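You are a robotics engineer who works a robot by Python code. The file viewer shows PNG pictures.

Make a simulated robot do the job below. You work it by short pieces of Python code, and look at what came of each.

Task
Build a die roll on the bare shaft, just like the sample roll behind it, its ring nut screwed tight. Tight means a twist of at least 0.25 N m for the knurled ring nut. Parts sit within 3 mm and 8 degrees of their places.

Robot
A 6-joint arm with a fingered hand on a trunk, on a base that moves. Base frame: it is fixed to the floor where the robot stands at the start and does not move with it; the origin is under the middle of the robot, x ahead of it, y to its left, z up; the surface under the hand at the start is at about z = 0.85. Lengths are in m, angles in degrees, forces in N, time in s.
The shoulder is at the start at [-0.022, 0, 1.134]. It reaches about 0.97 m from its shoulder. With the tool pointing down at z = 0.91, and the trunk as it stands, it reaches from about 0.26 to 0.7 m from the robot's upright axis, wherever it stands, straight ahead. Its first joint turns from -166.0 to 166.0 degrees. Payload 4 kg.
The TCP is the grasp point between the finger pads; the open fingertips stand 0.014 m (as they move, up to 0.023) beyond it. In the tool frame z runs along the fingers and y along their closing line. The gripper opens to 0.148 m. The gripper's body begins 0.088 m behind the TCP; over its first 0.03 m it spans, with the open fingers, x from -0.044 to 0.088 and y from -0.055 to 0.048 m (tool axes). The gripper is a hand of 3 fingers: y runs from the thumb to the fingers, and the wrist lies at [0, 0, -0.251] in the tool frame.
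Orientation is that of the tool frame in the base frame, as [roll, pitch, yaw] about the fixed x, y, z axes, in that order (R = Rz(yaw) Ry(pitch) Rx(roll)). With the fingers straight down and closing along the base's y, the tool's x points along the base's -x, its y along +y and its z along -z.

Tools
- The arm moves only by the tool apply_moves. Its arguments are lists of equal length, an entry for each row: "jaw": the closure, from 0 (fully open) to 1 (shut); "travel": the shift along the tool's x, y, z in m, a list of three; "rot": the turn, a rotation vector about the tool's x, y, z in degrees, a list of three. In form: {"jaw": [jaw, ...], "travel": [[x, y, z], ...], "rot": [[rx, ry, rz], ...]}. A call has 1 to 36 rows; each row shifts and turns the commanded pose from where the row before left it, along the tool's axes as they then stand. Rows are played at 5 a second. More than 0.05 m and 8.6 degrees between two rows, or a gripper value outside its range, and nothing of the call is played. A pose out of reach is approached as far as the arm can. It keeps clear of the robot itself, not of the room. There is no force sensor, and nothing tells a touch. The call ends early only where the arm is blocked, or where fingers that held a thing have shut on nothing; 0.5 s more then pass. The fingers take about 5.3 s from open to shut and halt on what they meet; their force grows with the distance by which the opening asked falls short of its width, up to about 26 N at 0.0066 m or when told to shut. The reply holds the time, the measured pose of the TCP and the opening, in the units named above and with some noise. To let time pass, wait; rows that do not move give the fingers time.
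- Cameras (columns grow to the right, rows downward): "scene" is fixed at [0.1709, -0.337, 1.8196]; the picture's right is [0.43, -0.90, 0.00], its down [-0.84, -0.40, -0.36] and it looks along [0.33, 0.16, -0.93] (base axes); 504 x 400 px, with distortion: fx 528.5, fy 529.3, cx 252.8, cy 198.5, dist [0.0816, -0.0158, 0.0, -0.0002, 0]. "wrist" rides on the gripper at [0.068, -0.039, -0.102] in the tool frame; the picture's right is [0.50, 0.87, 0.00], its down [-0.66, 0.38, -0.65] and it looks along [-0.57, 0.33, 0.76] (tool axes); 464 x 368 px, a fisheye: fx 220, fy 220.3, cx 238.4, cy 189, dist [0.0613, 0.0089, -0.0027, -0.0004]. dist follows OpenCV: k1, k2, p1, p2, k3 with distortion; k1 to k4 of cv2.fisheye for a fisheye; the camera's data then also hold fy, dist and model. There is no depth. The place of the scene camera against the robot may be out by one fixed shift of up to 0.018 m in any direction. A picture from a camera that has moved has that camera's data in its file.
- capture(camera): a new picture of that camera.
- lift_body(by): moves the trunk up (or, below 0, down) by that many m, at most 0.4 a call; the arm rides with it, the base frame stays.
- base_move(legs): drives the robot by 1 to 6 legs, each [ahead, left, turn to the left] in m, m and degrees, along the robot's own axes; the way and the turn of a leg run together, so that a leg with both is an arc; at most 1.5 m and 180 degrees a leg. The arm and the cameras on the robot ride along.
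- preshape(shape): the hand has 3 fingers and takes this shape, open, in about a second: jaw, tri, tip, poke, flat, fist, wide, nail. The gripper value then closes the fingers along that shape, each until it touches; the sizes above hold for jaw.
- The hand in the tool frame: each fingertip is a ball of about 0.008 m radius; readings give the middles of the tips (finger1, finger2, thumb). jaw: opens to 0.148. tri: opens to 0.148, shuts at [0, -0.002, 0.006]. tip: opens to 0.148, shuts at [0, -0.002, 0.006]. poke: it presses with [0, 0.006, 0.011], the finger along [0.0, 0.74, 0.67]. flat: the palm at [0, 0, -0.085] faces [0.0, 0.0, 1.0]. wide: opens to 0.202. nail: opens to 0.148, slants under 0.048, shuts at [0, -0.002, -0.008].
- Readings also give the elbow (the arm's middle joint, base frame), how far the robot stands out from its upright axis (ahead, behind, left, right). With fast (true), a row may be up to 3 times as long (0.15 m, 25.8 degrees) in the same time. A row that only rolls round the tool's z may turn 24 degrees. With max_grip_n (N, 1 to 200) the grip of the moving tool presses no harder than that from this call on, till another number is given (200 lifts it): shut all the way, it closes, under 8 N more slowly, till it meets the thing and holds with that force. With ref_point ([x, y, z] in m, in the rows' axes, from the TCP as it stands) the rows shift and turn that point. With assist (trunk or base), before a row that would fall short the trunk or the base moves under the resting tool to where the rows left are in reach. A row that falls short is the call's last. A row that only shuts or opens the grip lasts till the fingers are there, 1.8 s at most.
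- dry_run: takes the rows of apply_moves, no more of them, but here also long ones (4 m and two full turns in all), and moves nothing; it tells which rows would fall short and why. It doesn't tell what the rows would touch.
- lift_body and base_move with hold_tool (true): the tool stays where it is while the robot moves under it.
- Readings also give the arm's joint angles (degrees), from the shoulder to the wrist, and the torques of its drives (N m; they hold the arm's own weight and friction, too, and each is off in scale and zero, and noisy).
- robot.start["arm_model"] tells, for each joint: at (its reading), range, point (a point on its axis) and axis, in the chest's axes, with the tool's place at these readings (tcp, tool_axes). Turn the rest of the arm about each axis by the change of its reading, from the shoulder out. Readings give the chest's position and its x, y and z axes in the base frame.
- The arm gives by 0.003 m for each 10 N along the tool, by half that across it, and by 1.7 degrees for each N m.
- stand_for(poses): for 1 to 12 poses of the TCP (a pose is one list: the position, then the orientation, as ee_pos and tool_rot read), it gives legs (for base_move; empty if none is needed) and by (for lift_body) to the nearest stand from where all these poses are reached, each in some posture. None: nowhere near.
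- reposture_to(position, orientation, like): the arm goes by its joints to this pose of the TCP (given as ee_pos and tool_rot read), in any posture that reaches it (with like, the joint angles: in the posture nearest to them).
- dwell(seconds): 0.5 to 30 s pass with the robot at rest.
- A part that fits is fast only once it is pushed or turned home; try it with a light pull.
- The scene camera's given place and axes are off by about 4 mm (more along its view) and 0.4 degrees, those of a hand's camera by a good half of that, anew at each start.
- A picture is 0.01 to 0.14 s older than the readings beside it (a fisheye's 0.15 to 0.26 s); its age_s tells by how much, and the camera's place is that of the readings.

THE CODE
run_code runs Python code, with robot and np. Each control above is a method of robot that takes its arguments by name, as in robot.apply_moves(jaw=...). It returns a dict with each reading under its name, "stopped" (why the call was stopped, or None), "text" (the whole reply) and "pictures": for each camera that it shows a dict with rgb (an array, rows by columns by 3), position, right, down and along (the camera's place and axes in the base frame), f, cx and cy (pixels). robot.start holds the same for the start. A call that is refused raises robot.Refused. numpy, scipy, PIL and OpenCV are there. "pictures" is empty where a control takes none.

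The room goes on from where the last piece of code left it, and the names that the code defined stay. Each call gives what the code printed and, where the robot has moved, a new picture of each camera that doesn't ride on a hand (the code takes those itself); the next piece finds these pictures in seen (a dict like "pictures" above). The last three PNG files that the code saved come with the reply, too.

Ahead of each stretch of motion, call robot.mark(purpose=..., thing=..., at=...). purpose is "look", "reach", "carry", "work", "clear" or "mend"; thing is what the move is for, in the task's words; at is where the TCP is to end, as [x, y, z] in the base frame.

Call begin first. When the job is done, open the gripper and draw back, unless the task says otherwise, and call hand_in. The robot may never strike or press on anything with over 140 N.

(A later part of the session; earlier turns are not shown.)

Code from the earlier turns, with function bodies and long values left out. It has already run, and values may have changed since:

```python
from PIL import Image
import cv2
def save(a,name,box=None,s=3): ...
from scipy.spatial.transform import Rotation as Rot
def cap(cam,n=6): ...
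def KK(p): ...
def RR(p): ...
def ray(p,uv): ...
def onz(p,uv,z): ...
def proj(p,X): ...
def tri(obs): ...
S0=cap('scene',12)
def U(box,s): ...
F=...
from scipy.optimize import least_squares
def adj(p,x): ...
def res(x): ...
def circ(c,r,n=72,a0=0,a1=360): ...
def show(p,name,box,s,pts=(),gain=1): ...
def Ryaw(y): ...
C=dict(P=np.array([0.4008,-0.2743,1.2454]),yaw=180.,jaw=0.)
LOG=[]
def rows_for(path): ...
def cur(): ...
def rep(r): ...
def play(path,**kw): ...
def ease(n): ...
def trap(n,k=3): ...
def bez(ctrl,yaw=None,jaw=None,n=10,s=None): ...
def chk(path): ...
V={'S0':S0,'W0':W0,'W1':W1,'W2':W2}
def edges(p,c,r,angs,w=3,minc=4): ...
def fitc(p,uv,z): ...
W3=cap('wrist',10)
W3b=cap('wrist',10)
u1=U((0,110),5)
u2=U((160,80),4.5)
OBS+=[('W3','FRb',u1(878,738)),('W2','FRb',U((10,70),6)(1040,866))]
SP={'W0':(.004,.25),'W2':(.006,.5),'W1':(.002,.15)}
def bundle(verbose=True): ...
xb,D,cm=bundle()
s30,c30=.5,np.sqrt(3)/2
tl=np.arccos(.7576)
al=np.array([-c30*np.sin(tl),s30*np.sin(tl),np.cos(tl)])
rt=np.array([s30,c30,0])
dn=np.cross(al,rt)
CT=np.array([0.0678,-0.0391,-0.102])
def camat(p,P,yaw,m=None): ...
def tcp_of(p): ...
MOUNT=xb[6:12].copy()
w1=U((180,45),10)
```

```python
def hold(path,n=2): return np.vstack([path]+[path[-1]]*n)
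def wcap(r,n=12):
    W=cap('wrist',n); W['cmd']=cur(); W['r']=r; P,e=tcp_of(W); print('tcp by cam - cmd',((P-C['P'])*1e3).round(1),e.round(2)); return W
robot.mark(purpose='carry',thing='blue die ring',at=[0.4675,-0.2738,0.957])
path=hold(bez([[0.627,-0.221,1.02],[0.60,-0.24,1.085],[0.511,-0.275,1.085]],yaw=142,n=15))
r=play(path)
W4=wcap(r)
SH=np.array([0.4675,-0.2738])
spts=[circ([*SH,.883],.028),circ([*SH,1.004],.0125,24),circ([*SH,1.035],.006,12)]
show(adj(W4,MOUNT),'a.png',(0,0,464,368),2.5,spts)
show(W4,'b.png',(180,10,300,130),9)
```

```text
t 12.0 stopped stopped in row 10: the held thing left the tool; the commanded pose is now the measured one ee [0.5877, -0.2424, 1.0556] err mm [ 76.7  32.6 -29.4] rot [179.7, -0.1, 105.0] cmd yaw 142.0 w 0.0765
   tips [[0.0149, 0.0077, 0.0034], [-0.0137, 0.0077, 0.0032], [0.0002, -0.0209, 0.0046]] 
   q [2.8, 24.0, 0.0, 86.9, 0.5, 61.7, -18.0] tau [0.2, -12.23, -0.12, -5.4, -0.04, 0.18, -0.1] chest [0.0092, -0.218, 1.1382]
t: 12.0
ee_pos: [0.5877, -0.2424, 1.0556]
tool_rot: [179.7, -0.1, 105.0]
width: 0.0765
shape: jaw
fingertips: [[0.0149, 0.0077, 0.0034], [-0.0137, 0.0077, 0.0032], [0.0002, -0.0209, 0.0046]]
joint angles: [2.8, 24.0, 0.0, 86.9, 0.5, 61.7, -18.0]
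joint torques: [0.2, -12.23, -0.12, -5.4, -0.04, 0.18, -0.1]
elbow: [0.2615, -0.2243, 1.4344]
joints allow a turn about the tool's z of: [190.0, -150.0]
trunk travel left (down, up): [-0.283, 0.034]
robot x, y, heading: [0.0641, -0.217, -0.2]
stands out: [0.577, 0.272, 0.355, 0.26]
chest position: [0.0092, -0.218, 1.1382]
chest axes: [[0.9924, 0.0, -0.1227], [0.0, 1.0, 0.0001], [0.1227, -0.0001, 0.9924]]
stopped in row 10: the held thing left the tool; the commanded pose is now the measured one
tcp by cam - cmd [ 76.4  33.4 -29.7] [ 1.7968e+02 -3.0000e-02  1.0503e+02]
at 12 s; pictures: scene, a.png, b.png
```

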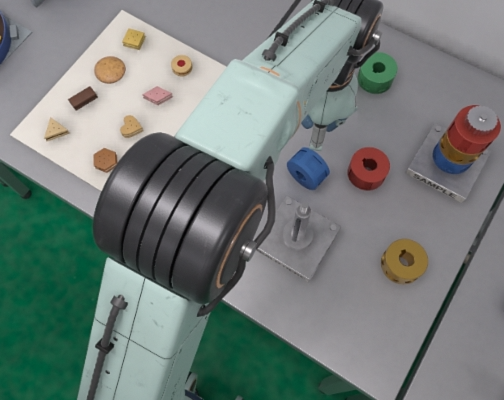

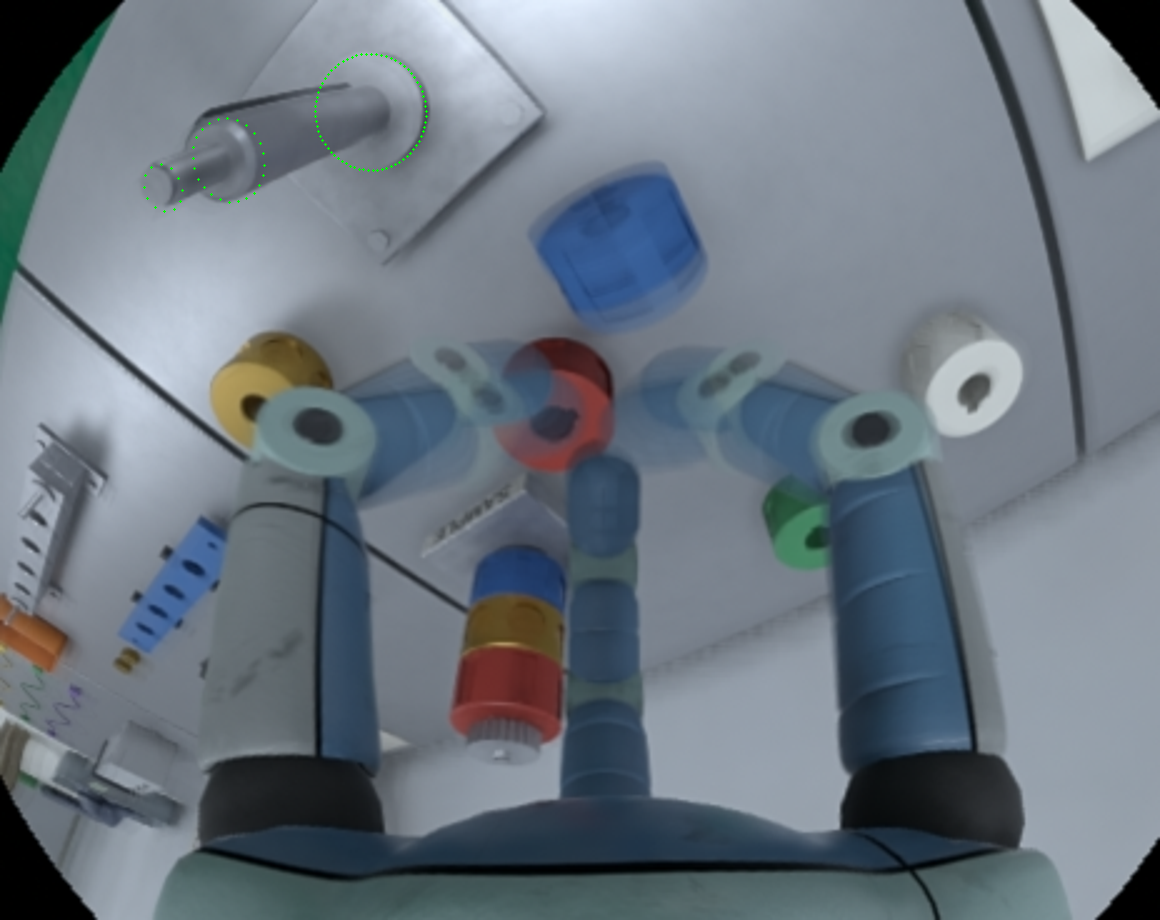

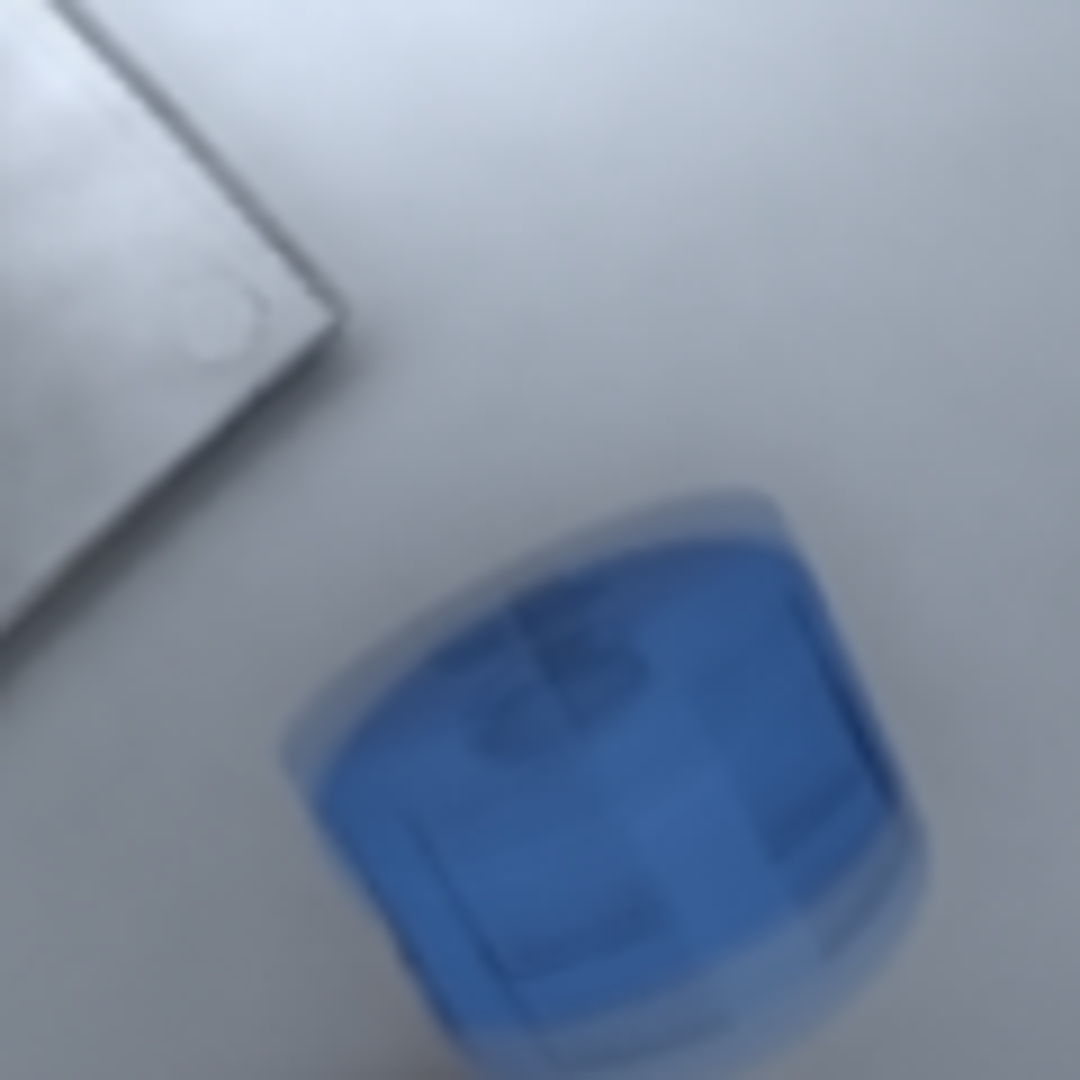

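```python
C['P']=np.array([0.5875,-0.2420,1.0555]);C['yaw']=105.0
q1=robot.capture(camera='wrist')['pictures']['wrist']
s1=robot.capture(camera='scene')['pictures']['scene']
q2=robot.capture(camera='wrist')['pictures']['wrist']
print(q1['position'],q2['position'],q1['age_s'],q2['age_s'],s1['age_s'])
save(q2['rgb'],'a.png',None,2.5)
save(s1['rgb'],'b.png',(240,100,420,260),6)
```

```text
[ 0.5327 -0.1868  1.1559] [ 0.5327 -0.1868  1.1559] 0.221 0.214 0.068
at 14 s; pictures: a.png, b.png
```

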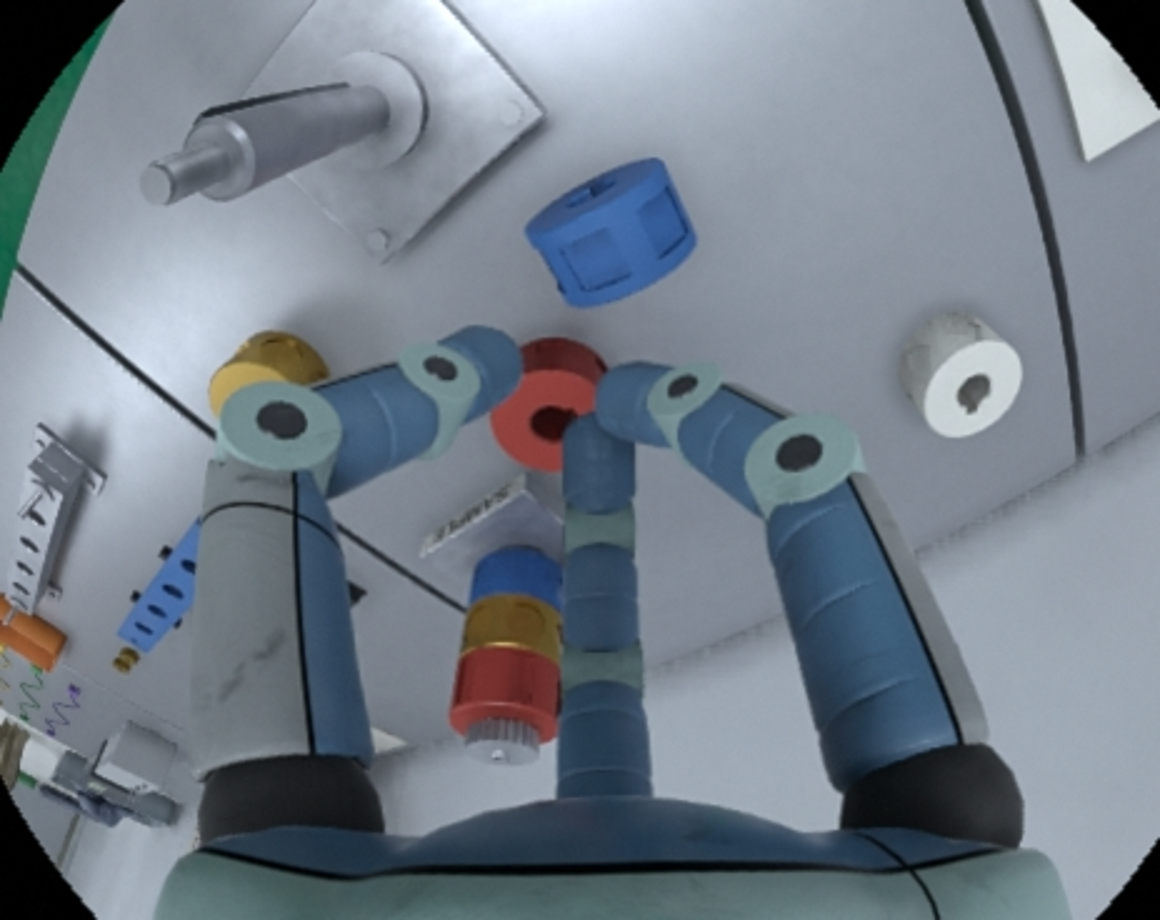

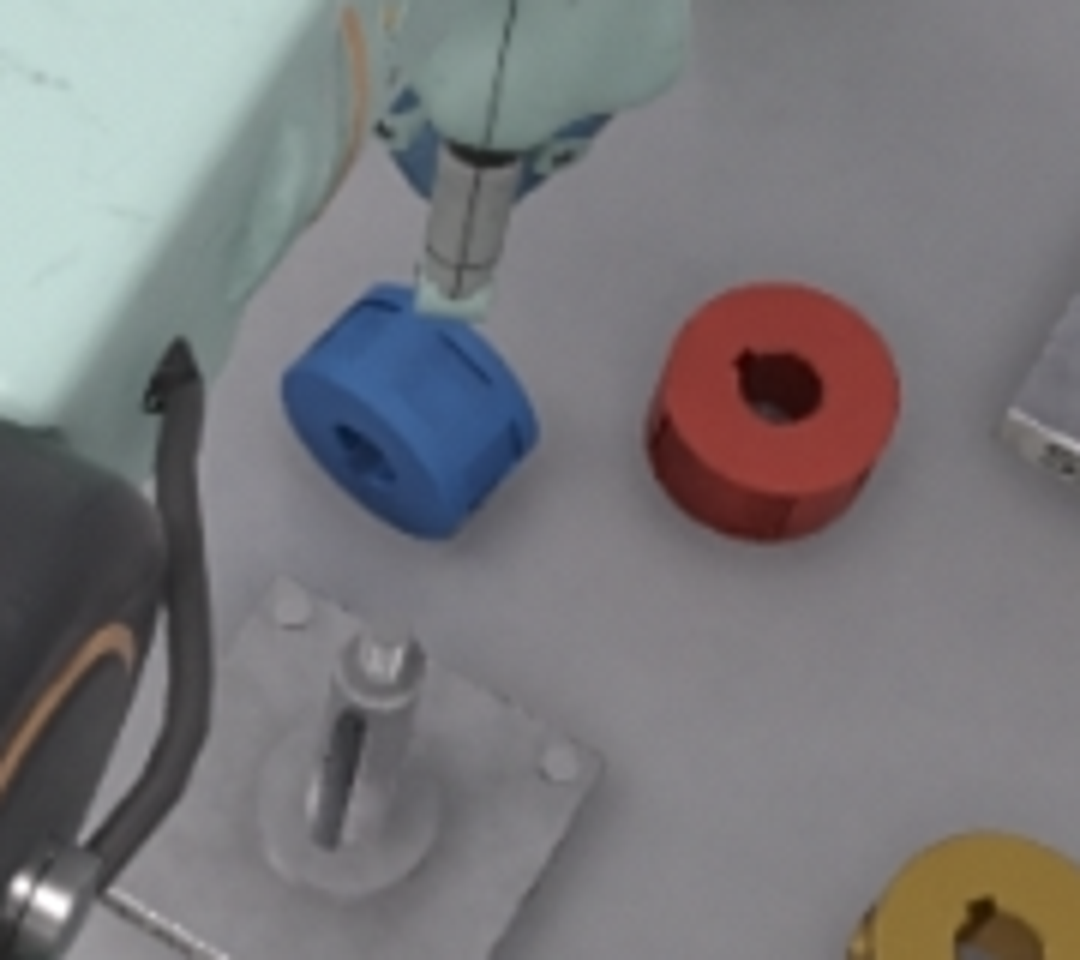

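```python
W5=wcap(r,16); S5=cap('scene',12)
show(W5,'a.png',(200,50,290,135),12,gain=1.4)
show(S5,'b.png',(280,140,340,200),14,gain=1.4)
def toolcam(p,m=None):
    q=dict(p); q['position']=CT.copy(); q['right'],q['down'],q['along']=rt,dn,al
    return adj(q,MOUNT if m is None else m)
tc=toolcam(W3)
def fj(uv,side,hw):
    e=np.array([c30,s30,0]) if side=='R' else np.array([0,-1,0.])
    n=np.array([s30,-c30,0]) if side=='R' else np.array([1,0,0.])
    d=ray(tc,U((0,0),2.5)(*uv))[0]; X=tc['position']+d*(hw-tc['position']@n)/(d@n)
    return (round(X@e*1e3,1),round(X[2]*1e3,1))
for nm,L,R_ in[('open',[(207,416),(241,288)],[(1009,415),(963,288)]),('W2',[(179,418),(310,319)],[(1021,415),(918,305)]),('W3',[(231,417),(393,352)],[(969,416),(847,326)]),('shut',[(281,420),(439,368)],[(799,452),(682,385)])]:
    print(nm,'thumb',fj(L[0],'L',.0105),fj(L[1],'L',.0095),'f1',fj(R_[0],'R',.0105),fj(R_[1],'R',.0095))
show(W3,'c.png',(120,80,370,200),4.8)
```

```text
tcp by cam - cmd [ 1.1  0.  -1.4] [179.68   0.   105.06]
open thumb (np.float64(65.3), np.float64(-52.2)) (np.float64(77.7), np.float64(-21.0)) f1 (np.float64(66.0), np.float64(-52.5)) (np.float64(77.5), np.float64(-20.3))
W2 thumb (np.float64(68.2), np.float64(-54.5)) (np.float64(63.8), np.float64(-21.2)) f1 (np.float64(67.4), np.float64(-53.3)) (np.float64(68.6), np.float64(-19.6))
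W3 thumb (np.float64(62.6), np.float64(-50.7)) (np.float64(48.1), np.float64(-20.2)) f1 (np.float64(61.4), np.float64(-49.7)) (np.float64(55.7), np.float64(-16.6))
shut thumb (np.float64(56.7), np.float64(-47.5)) (np.float64(39.6), np.float64(-18.9)) f1 (np.float64(38.0), np.float64(-43.0)) (np.float64(22.9), np.float64(-11.7))
at 15 s; pictures: a.png, b.png, c.png
```

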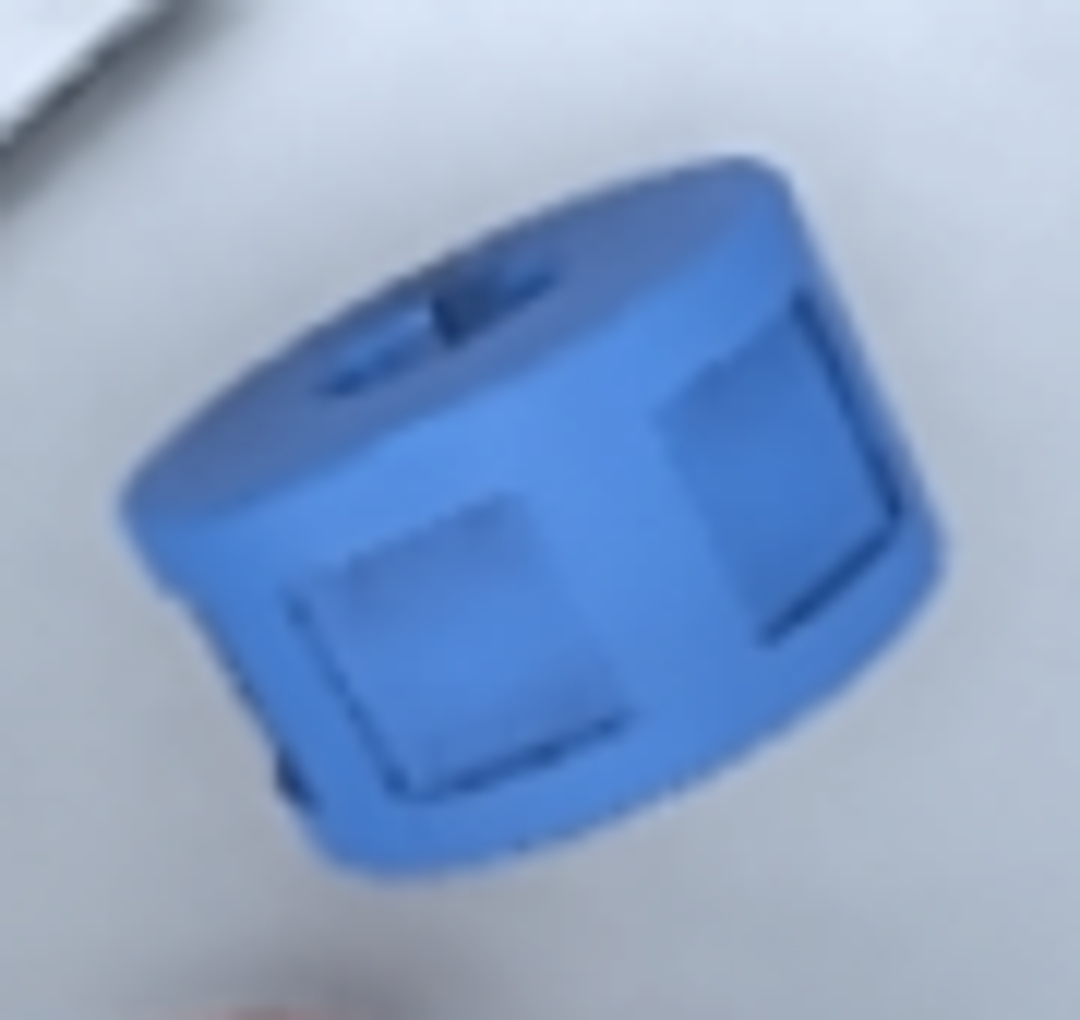

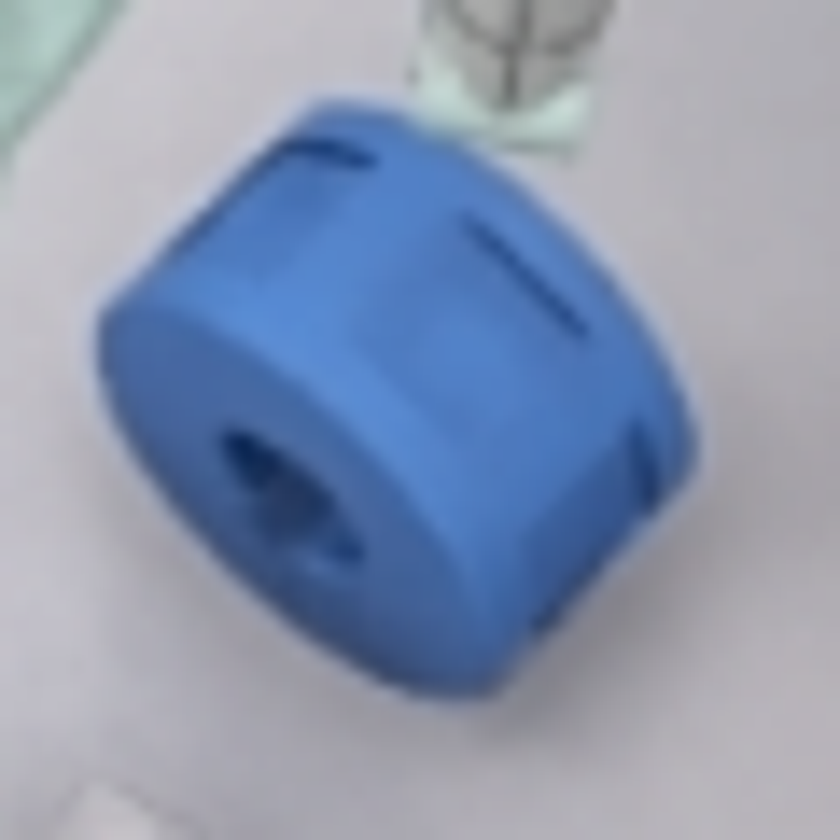

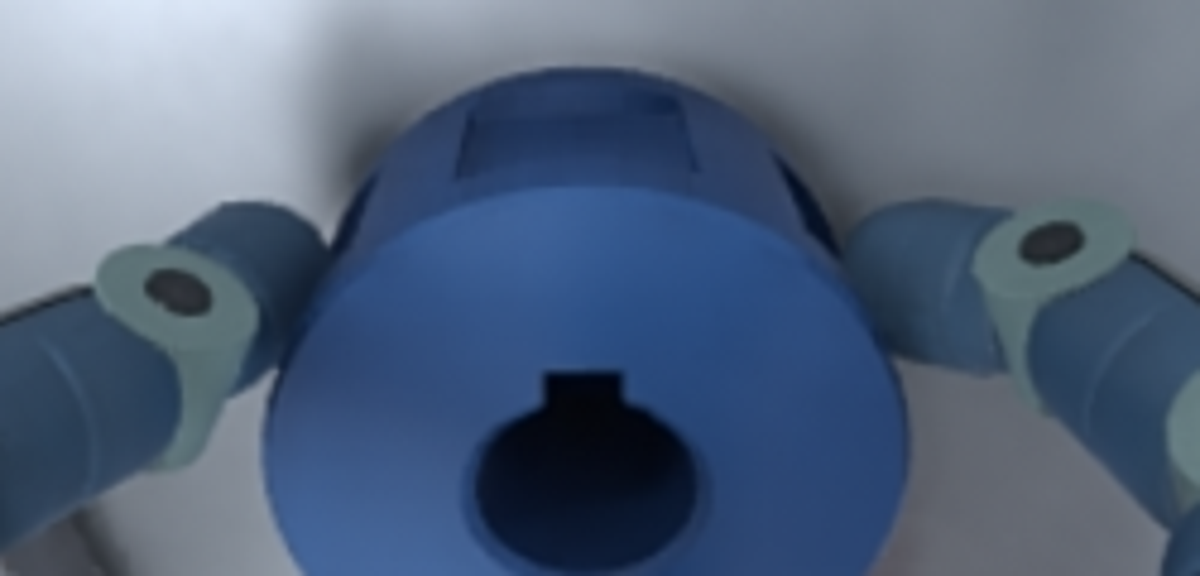

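```python
W5=wcap(r,12)
c5=camat(W5,[0.5880,-0.2420,1.0550],105.05); c5=adj(W5,MOUNT); c5['position']=c5['position']+(np.array([0.5880,-0.2420,1.0550])-tcp_of(W5)[0])
s5=adj(S5,xb[:6])
def circ3(c,n,r,k=72):
    n=np.array(n,float)/np.linalg.norm(n); e1=np.cross(n,[0,0,1.]) if abs(n[2])<.9 else np.cross([0,1.,0],n); e1/=np.linalg.norm(e1); e2=np.cross(n,e1)
    t=np.linspace(0,2*np.pi,k,endpoint=False)[:,None]; return np.array(c)+r*(np.cos(t)*e1+np.sin(t)*e2)
def contour(p,box,s=6):
    im=np.array(Image.fromarray(p['rgb']).crop(box).resize(((box[2]-box[0])*s,(box[3]-box[1])*s),Image.BICUBIC)).astype(float)
    m=((im[...,2]-im[...,0])>52).astype(np.uint8)
    cs,_=cv2.findContours(m,cv2.RETR_EXTERNAL,cv2.CHAIN_APPROX_NONE); c=max(cs,key=cv2.contourArea)[::12,0]
    return np.array(box[:2])+(c+.5)/s-.5
cw=contour(W5,(200,50,290,128)); cs_=contour(S5,(280,146,340,200))
def sil(p,x,uv):
    n=np.array([np.cos(x[3]),np.sin(x[3]),0])
    P=proj(p,np.vstack([circ3(x[:3]+n*x[5]/2,n,x[4]),circ3(x[:3]-n*x[5]/2,n,x[4])]))
    from scipy.spatial import ConvexHull
    h=ConvexHull(P).equations
    return (uv@h[:,:2].T+h[:,2]).max(1)
o=least_squares(lambda x:np.r_[sil(c5,x,cw),sil(s5,x,cs_)],[.59,-.245,.89,np.radians(160),.037,.04],loss='soft_l1',f_scale=.4,x_scale=[.001]*3+[.02,.001,.001])
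print(o.x.round(4),np.degrees(o.x[3]),np.median(abs(o.fun)))
RB=o.x.copy(); n=np.array([np.cos(RB[3]),np.sin(RB[3]),0])
for sg in(1,-1):
    L=RB[:3]+sg*n*.057; print(L.round(4),np.linalg.norm((L-D['red'])[:2]))
show(c5,'a.png',(0,0,464,368),2.5,spts+[circ3(RB[:3]+n*RB[5]/2,n,RB[4]),circ3(RB[:3]-n*RB[5]/2,n,RB[4]),circ(D['red'],.037),circ(D['white'],.037),circ(D['yellow'],.037)])
show(c5,'b.png',(50,10,190,100),8,spts)
show(W5,'c.png',(160,180,250,315),8,gain=1.5)
```

```text
tcp by cam - cmd [ 1.1  0.  -1.4] [179.68   0.   105.06]
[ 0.5927 -0.2374  0.8953  2.8298  0.0352  0.0381] 162.13561322711672 0.42975835775283144
[ 0.5385 -0.2199  0.8953] 0.16599543077246368
[ 0.647  -0.2549  0.8953] 0.08746362533253402
at 15 s; pictures: a.png, b.png, c.png
```

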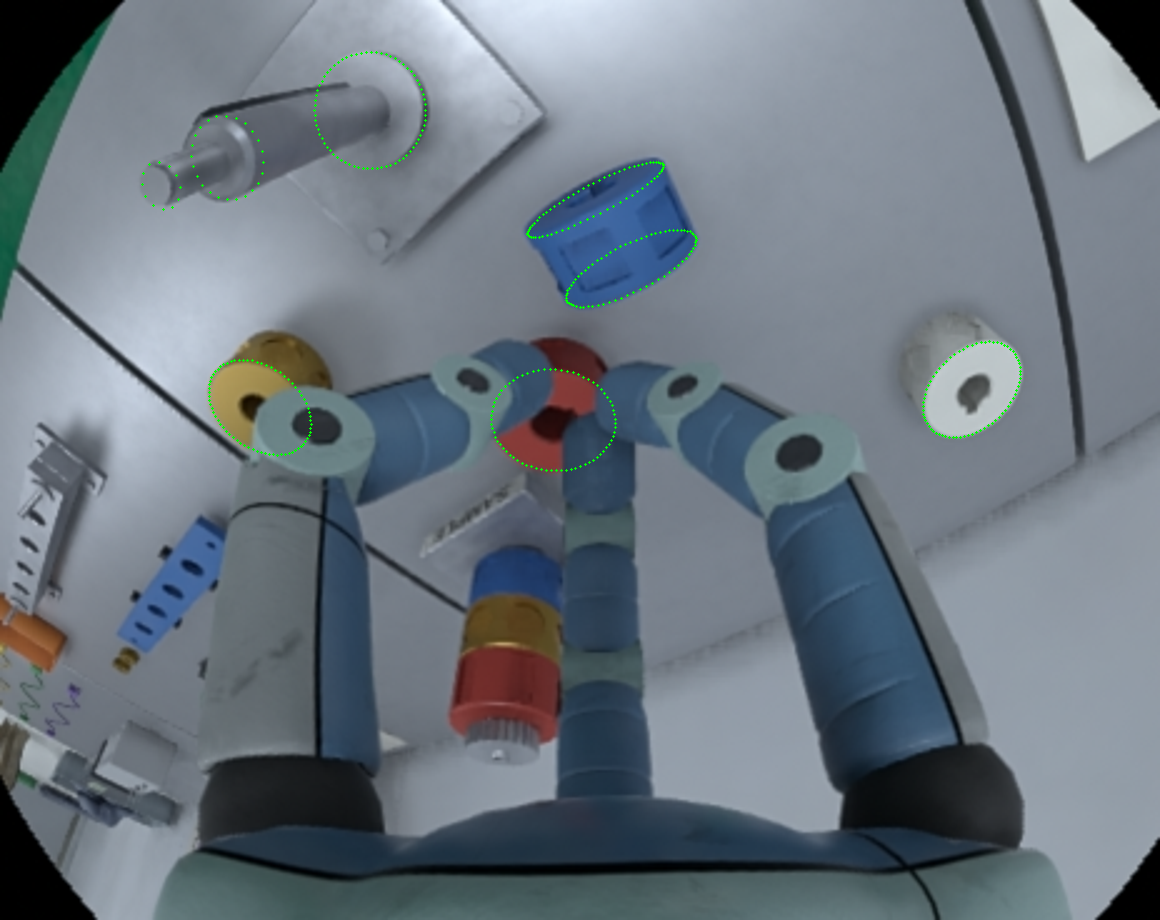

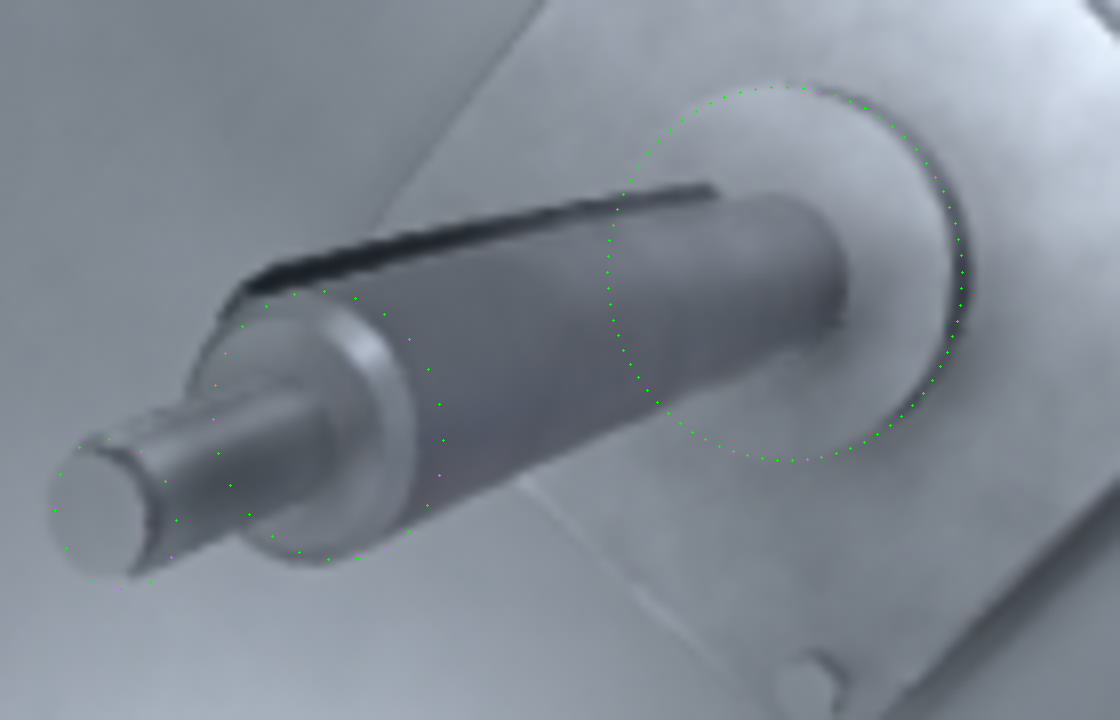

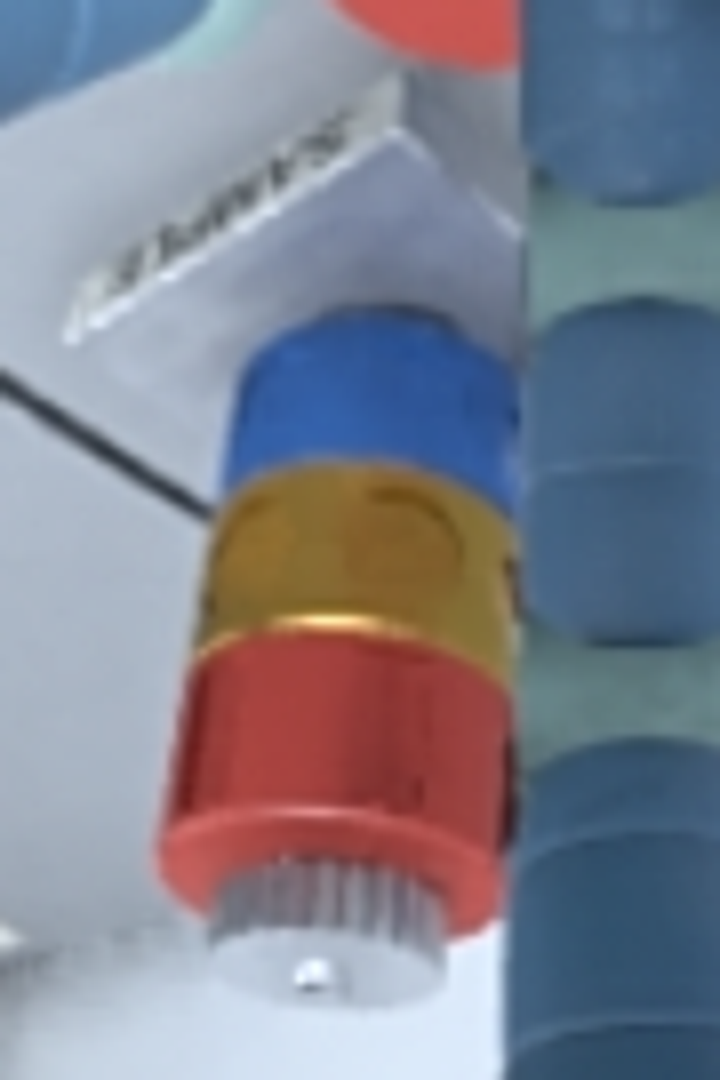

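```python
def play(path,**kw):
    r=robot.apply_moves(**rows_for(path),**kw)
    q=path[-1]; C['P']=np.array(q[:3],float);C['yaw']=float(q[3]);C['jaw']=float(q[4]); C['R']=None
    LOG.append((cur(),r)); rep(r)
    if r['stopped']:
        print(r['text']); C['P']=np.array(r['ee_pos']); y=r['tool_rot'][2]; C['yaw']=y+360*round((90-r['joint angles'][0]-r['joint angles'][6]-y)/360)
        C['R']=Rot.from_euler('xyz',r['tool_rot'],degrees=True)
    return r
def rows_for(path):
    P=C['P'].copy();R=C.get('R'); R=Ryaw(C['yaw']) if R is None else R; J=[];T=[];Rr=[]
    for q in path:
        R2=Ryaw(q[3]); T.append(R.inv().apply(np.array(q[:3])-P).round(7).tolist()); Rr.append((R.inv()*R2).as_rotvec(degrees=True).round(6).tolist()); J.append(float(np.clip(q[4],0,1)))
        P=np.array(q[:3]);R=R2
    return dict(jaw=J,travel=T,rot=Rr)
C['P']=np.array([0.5879,-0.2420,1.0550]);C['yaw']=105.04;C['R']=Rot.from_euler('xyz',[179.69,-0.04,105.04],degrees=True)
robot.mark(purpose='mend',thing='blue die ring (fallen on its rim)',at=[0.584,-0.235,0.879])
path=bez([[0.5844,-0.2347,0.955]],yaw=132,n=14); path[:,4]=0.39
r=play(hold(path,4))
W6=wcap(r)
bl=[circ3([.593,-.2375,.89]+n*.02,n,.037),circ3([.593,-.2375,.89]-n*.02,n,.037)]
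show(adj(W6,MOUNT),'a.png',(0,0,464,368),2.5,spts+bl)
show(W6,'b.png',(170,70,310,200),8,gain=1.4)
```

```text
t 18.5 stopped None ee [0.5842, -0.2332, 0.9563] err mm [-0.2  1.5  1.3] rot [-180.0, -0.2, 132.2] cmd yaw 132.0 w 0.0897
   tips [[0.046, 0.0262, 0.0056], [-0.046, 0.0268, 0.0057], [-0.0001, -0.0533, 0.0063]] 
   q [1.9, 31.1, 0.0, 92.9, 0.4, 49.1, -44.3] tau [0.22, -13.64, -0.18, -4.74, -0.01, 0.13, -0.14] chest [0.0096, -0.2179, 1.1382]
tcp by cam - cmd [-0.6  0.4  1.4] [-1.7991e+02 -4.0000e-02  1.3218e+02]
at 19 s; pictures: scene, a.png, b.png
```

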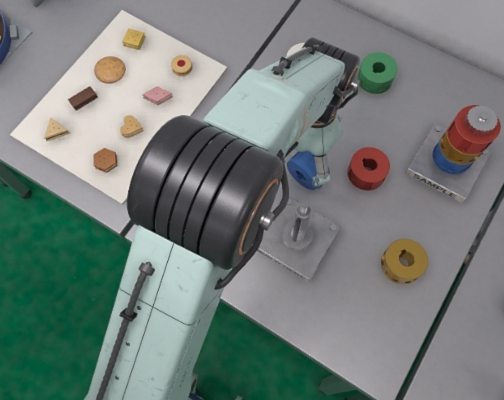

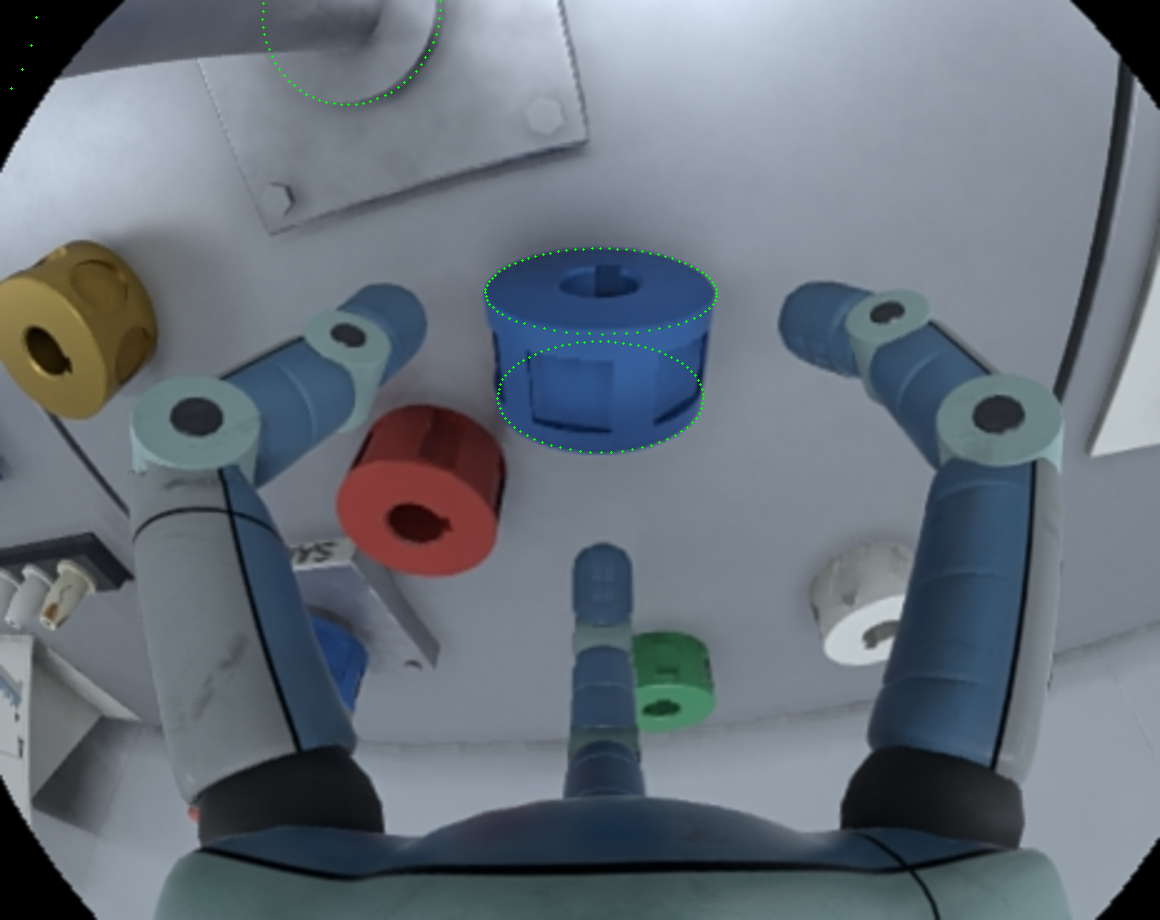

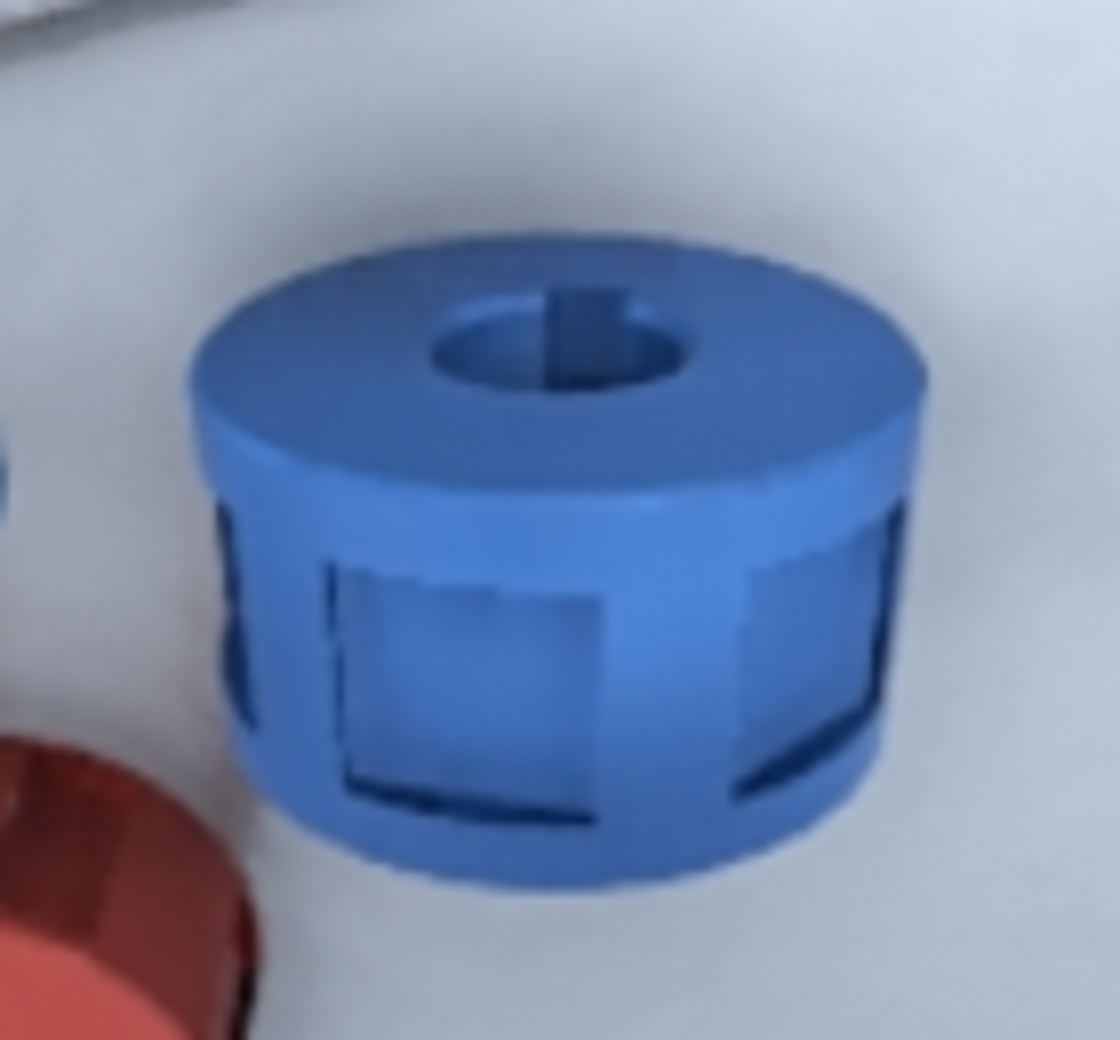

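```python
c6=adj(W6,MOUNT); c6['position']=c6['position']+(C['P']-tcp_of(W6)[0])+[0,0,.0012]
cw=contour(W6,(180,90,300,195))
o=least_squares(lambda x:sil(c6,np.r_[x[0],x[1],.89,x[2],x[3],x[4]],cw),[.593,-.2375,np.radians(162),.037,.04],loss='soft_l1',f_scale=.4,x_scale=[.001,.001,.02,.001,.001])
print(o.x,np.degrees(o.x[2]),np.median(abs(o.fun)))
n=np.array([np.cos(o.x[2]),np.sin(o.x[2]),0]); Pv=np.r_[o.x[:2],0.853]-.02*n
yw=138.
th=Ryaw(yw).apply([0,-0.0533,0.006])
def tcp_for(d,h): return Pv+d*n+[0,0,h]-th
p0=tcp_for(.060,.064)
path=bez([p0+[0,0,.036],p0+[0,0,.034],p0],yaw=yw,n=7)
arc=[tcp_for(.054,.0635)]+[tcp_for(.048*np.cos(t)-.063*np.sin(t),.048*np.sin(t)+.063*np.cos(t)) for t in np.radians([0,4,9,14,19,24,28,32,36,39])]
path=np.vstack([path,[np.r_[q,yw,.39] for q in arc]])
for q in path[:8]:
    t=q[:3]+Ryaw(q[3]).apply([0,-0.0533,0.006])-Pv; f2=q[:3]+Ryaw(q[3]).apply([-.046,.0268,0.006])-Pv
    print(np.round([t@n,t@[n[1],-n[0],0],t[2]],3),np.round([f2@n,f2@[n[1],-n[0],0],f2[2]],3))
chk(path)
```

```text
[ 0.59455634 -0.23843593  2.86867328  0.03596384  0.03951135] 164.3628715992258 0.4906047439845054
[ 0.06  -0.036  0.097] [-0.021  0.008  0.097]
[ 0.061 -0.022  0.097] [-0.02   0.023  0.097]
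[ 0.062 -0.009  0.096] [-0.018  0.038  0.096]
[ 0.062 -0.002  0.091] [-0.017  0.046  0.091]
[0.061 0.    0.081] [-0.017  0.05   0.081]
[0.06 0.   0.07] [-0.017  0.051  0.07 ]
[0.06  0.    0.064] [-0.017  0.051  0.064]
[ 0.054 -0.     0.064] [-0.023  0.051  0.064]
rows 18 max step 0.0142 1.2
every row is in reach
fingertips at the last pose, as now bent (base frame): [[0.635, -0.154, 0.933], [0.704, -0.215, 0.933], [0.616, -0.244, 0.933]]
at 19 s; pictures: scene
```

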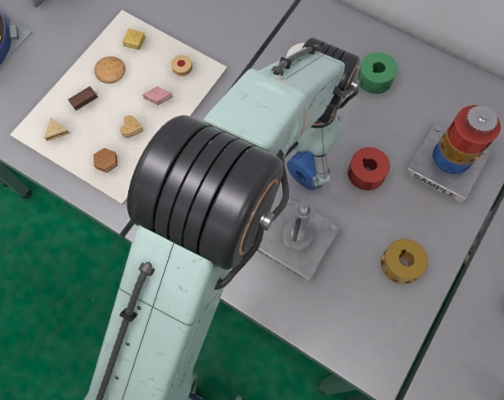

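```python
an=np.radians(162.7); n=np.array([np.cos(an),np.sin(an),0]); Pv=np.array([0.5936,-0.2384,0.852])-.02*n
p0=tcp_for(.060,.064)
path=bez([p0+[0,0,.036],p0+[0,0,.034],p0],yaw=yw,n=7)
arc=[tcp_for(.054,.0635)]+[tcp_for(.048*np.cos(t)-.063*np.sin(t),.048*np.sin(t)+.063*np.cos(t)) for t in np.radians([0,4,9,14,19,24,28,32,36,39])]
path=np.vstack([path,[np.r_[q,yw,.39] for q in arc]])
robot.mark(purpose='mend',thing='blue die ring (tip it back flat)',at=path[-1,:3].round(3).tolist())
r=play(hold(path,3))
W7=wcap(r)
show(adj(W7,MOUNT),'a.png',(0,0,464,368),2.5,spts+[circ(D['red'],.037)])
```

```text
t 22.8 stopped None ee [0.6494, -0.2051, 0.9395] err mm [-1.2  0.3  2.3] rot [-180.0, 0.2, 137.9] cmd yaw 138.0 w 0.0903
   tips [[0.046, 0.0262, 0.0056], [-0.046, 0.0268, 0.0057], [-0.0001, -0.0533, 0.0063]] 
   q [-1.2, 41.5, 0.0, 76.0, -0.2, 55.5, -46.7] tau [-0.04, -15.9, -0.24, -4.76, -0.02, 0.01, -0.16] chest [0.0095, -0.2179, 1.1382]
tcp by cam - cmd [-0.3  0.1  0.4] [1.7996e+02 1.0000e-01 1.3797e+02]
at 23 s; pictures: scene, a.png
```

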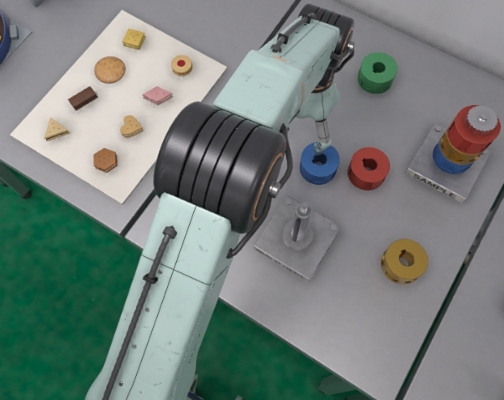

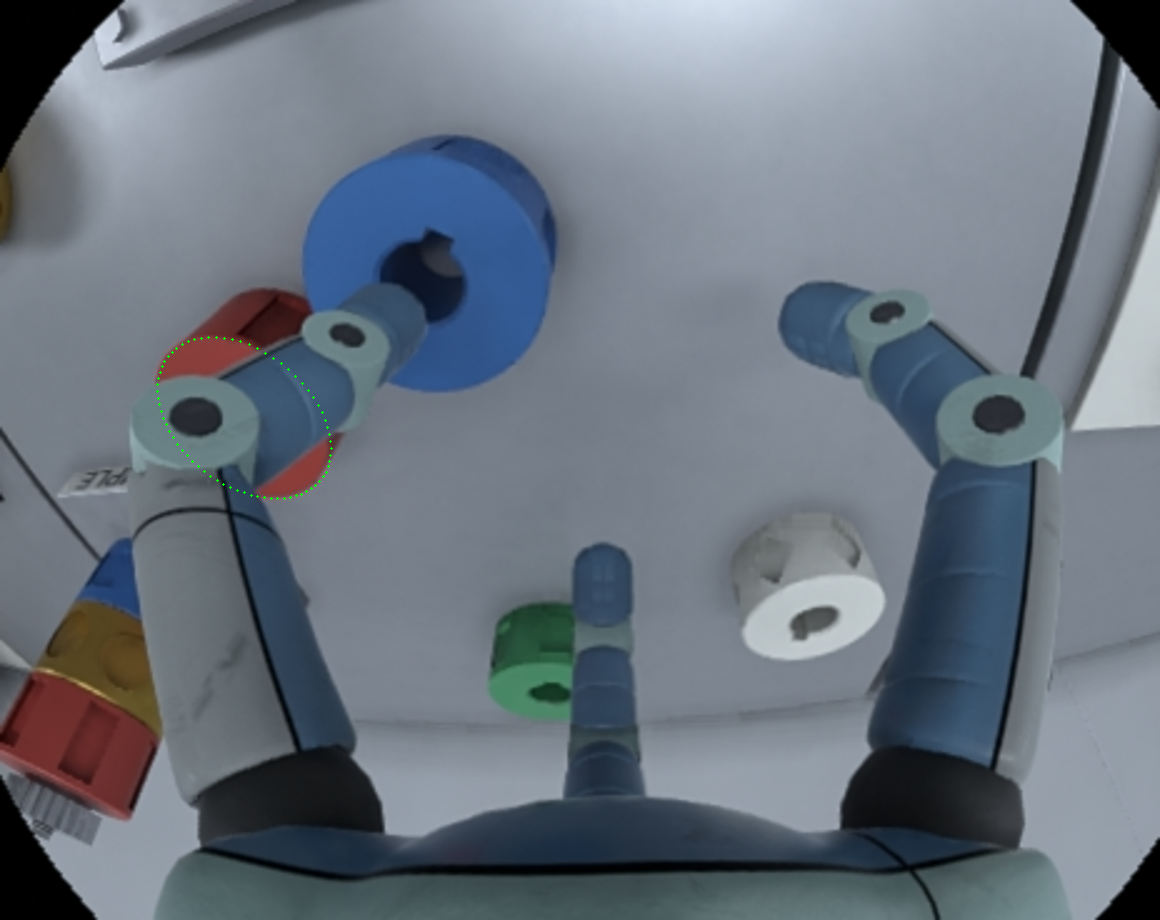

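```python
c7=camat(W7,C['P']+[0,0,.001],C['yaw']); c7=adj(W7,MOUNT); c7['position']=c7['position']+(C['P']-tcp_of(W7)[0])+[0,0,.001]
u3=U((0,0),2.5)
c0=onz(c7,u3(422,280),.892)[0]
x,e,nn=fitc(c7,edges(c7,c0,.037,range(0,250,4),4),.892); print(c0,x,e,nn)
K=onz(c7,[u3(429,228),u3(455,240)],.892); d=K.mean(0)[:2]-x[:2]; ka=np.degrees(np.arctan2(d[1],d[0])); print(ka,np.linalg.norm(d))
G=np.r_[x[:2],0.8765]
robot.mark(purpose='mend',thing='blue die ring (grip anew)',at=G.round(3).tolist())
path=bez([np.r_[G[:2],.935],np.r_[G[:2],.925],G],yaw=ka-30,n=10)
path=np.vstack([path,np.r_[path[-1,:4],1-.064/.148]])
r=play(hold(path,2))
W8=wcap(r)
show(adj(W8,MOUNT),'a.png',(0,0,464,368),2.5,spts+[circ(D['red'],.037),circ([*G[:2],.892],.037)])
```

```text
[ 0.61974433 -0.25178897  0.892     ] [ 0.62060849 -0.25256551  0.0373033 ] 0.11411552347114634 63
137.49039748840323 0.016590261563060996
t 26.4 stopped None ee [0.6196, -0.2524, 0.8769] err mm [-1.   0.2  0.4] rot [180.0, -0.3, 107.7] cmd yaw 107.5 w 0.0687
   tips [[0.0374, 0.0205, 0.006], [-0.0357, 0.0214, 0.0059], [-0.0003, -0.0419, 0.005]] 
   q [3.6, 43.1, 0.0, 84.8, 0.9, 45.0, -21.8] tau [0.43, -16.05, -0.22, -4.69, 0.0, -0.01, -0.17] chest [0.0096, -0.2179, 1.1382]
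tcp by cam - cmd [-0.3 -0.2 -0.1] [ 1.7998e+02 -1.1000e-01  1.0760e+02]
at 26 s; pictures: scene, a.png
```

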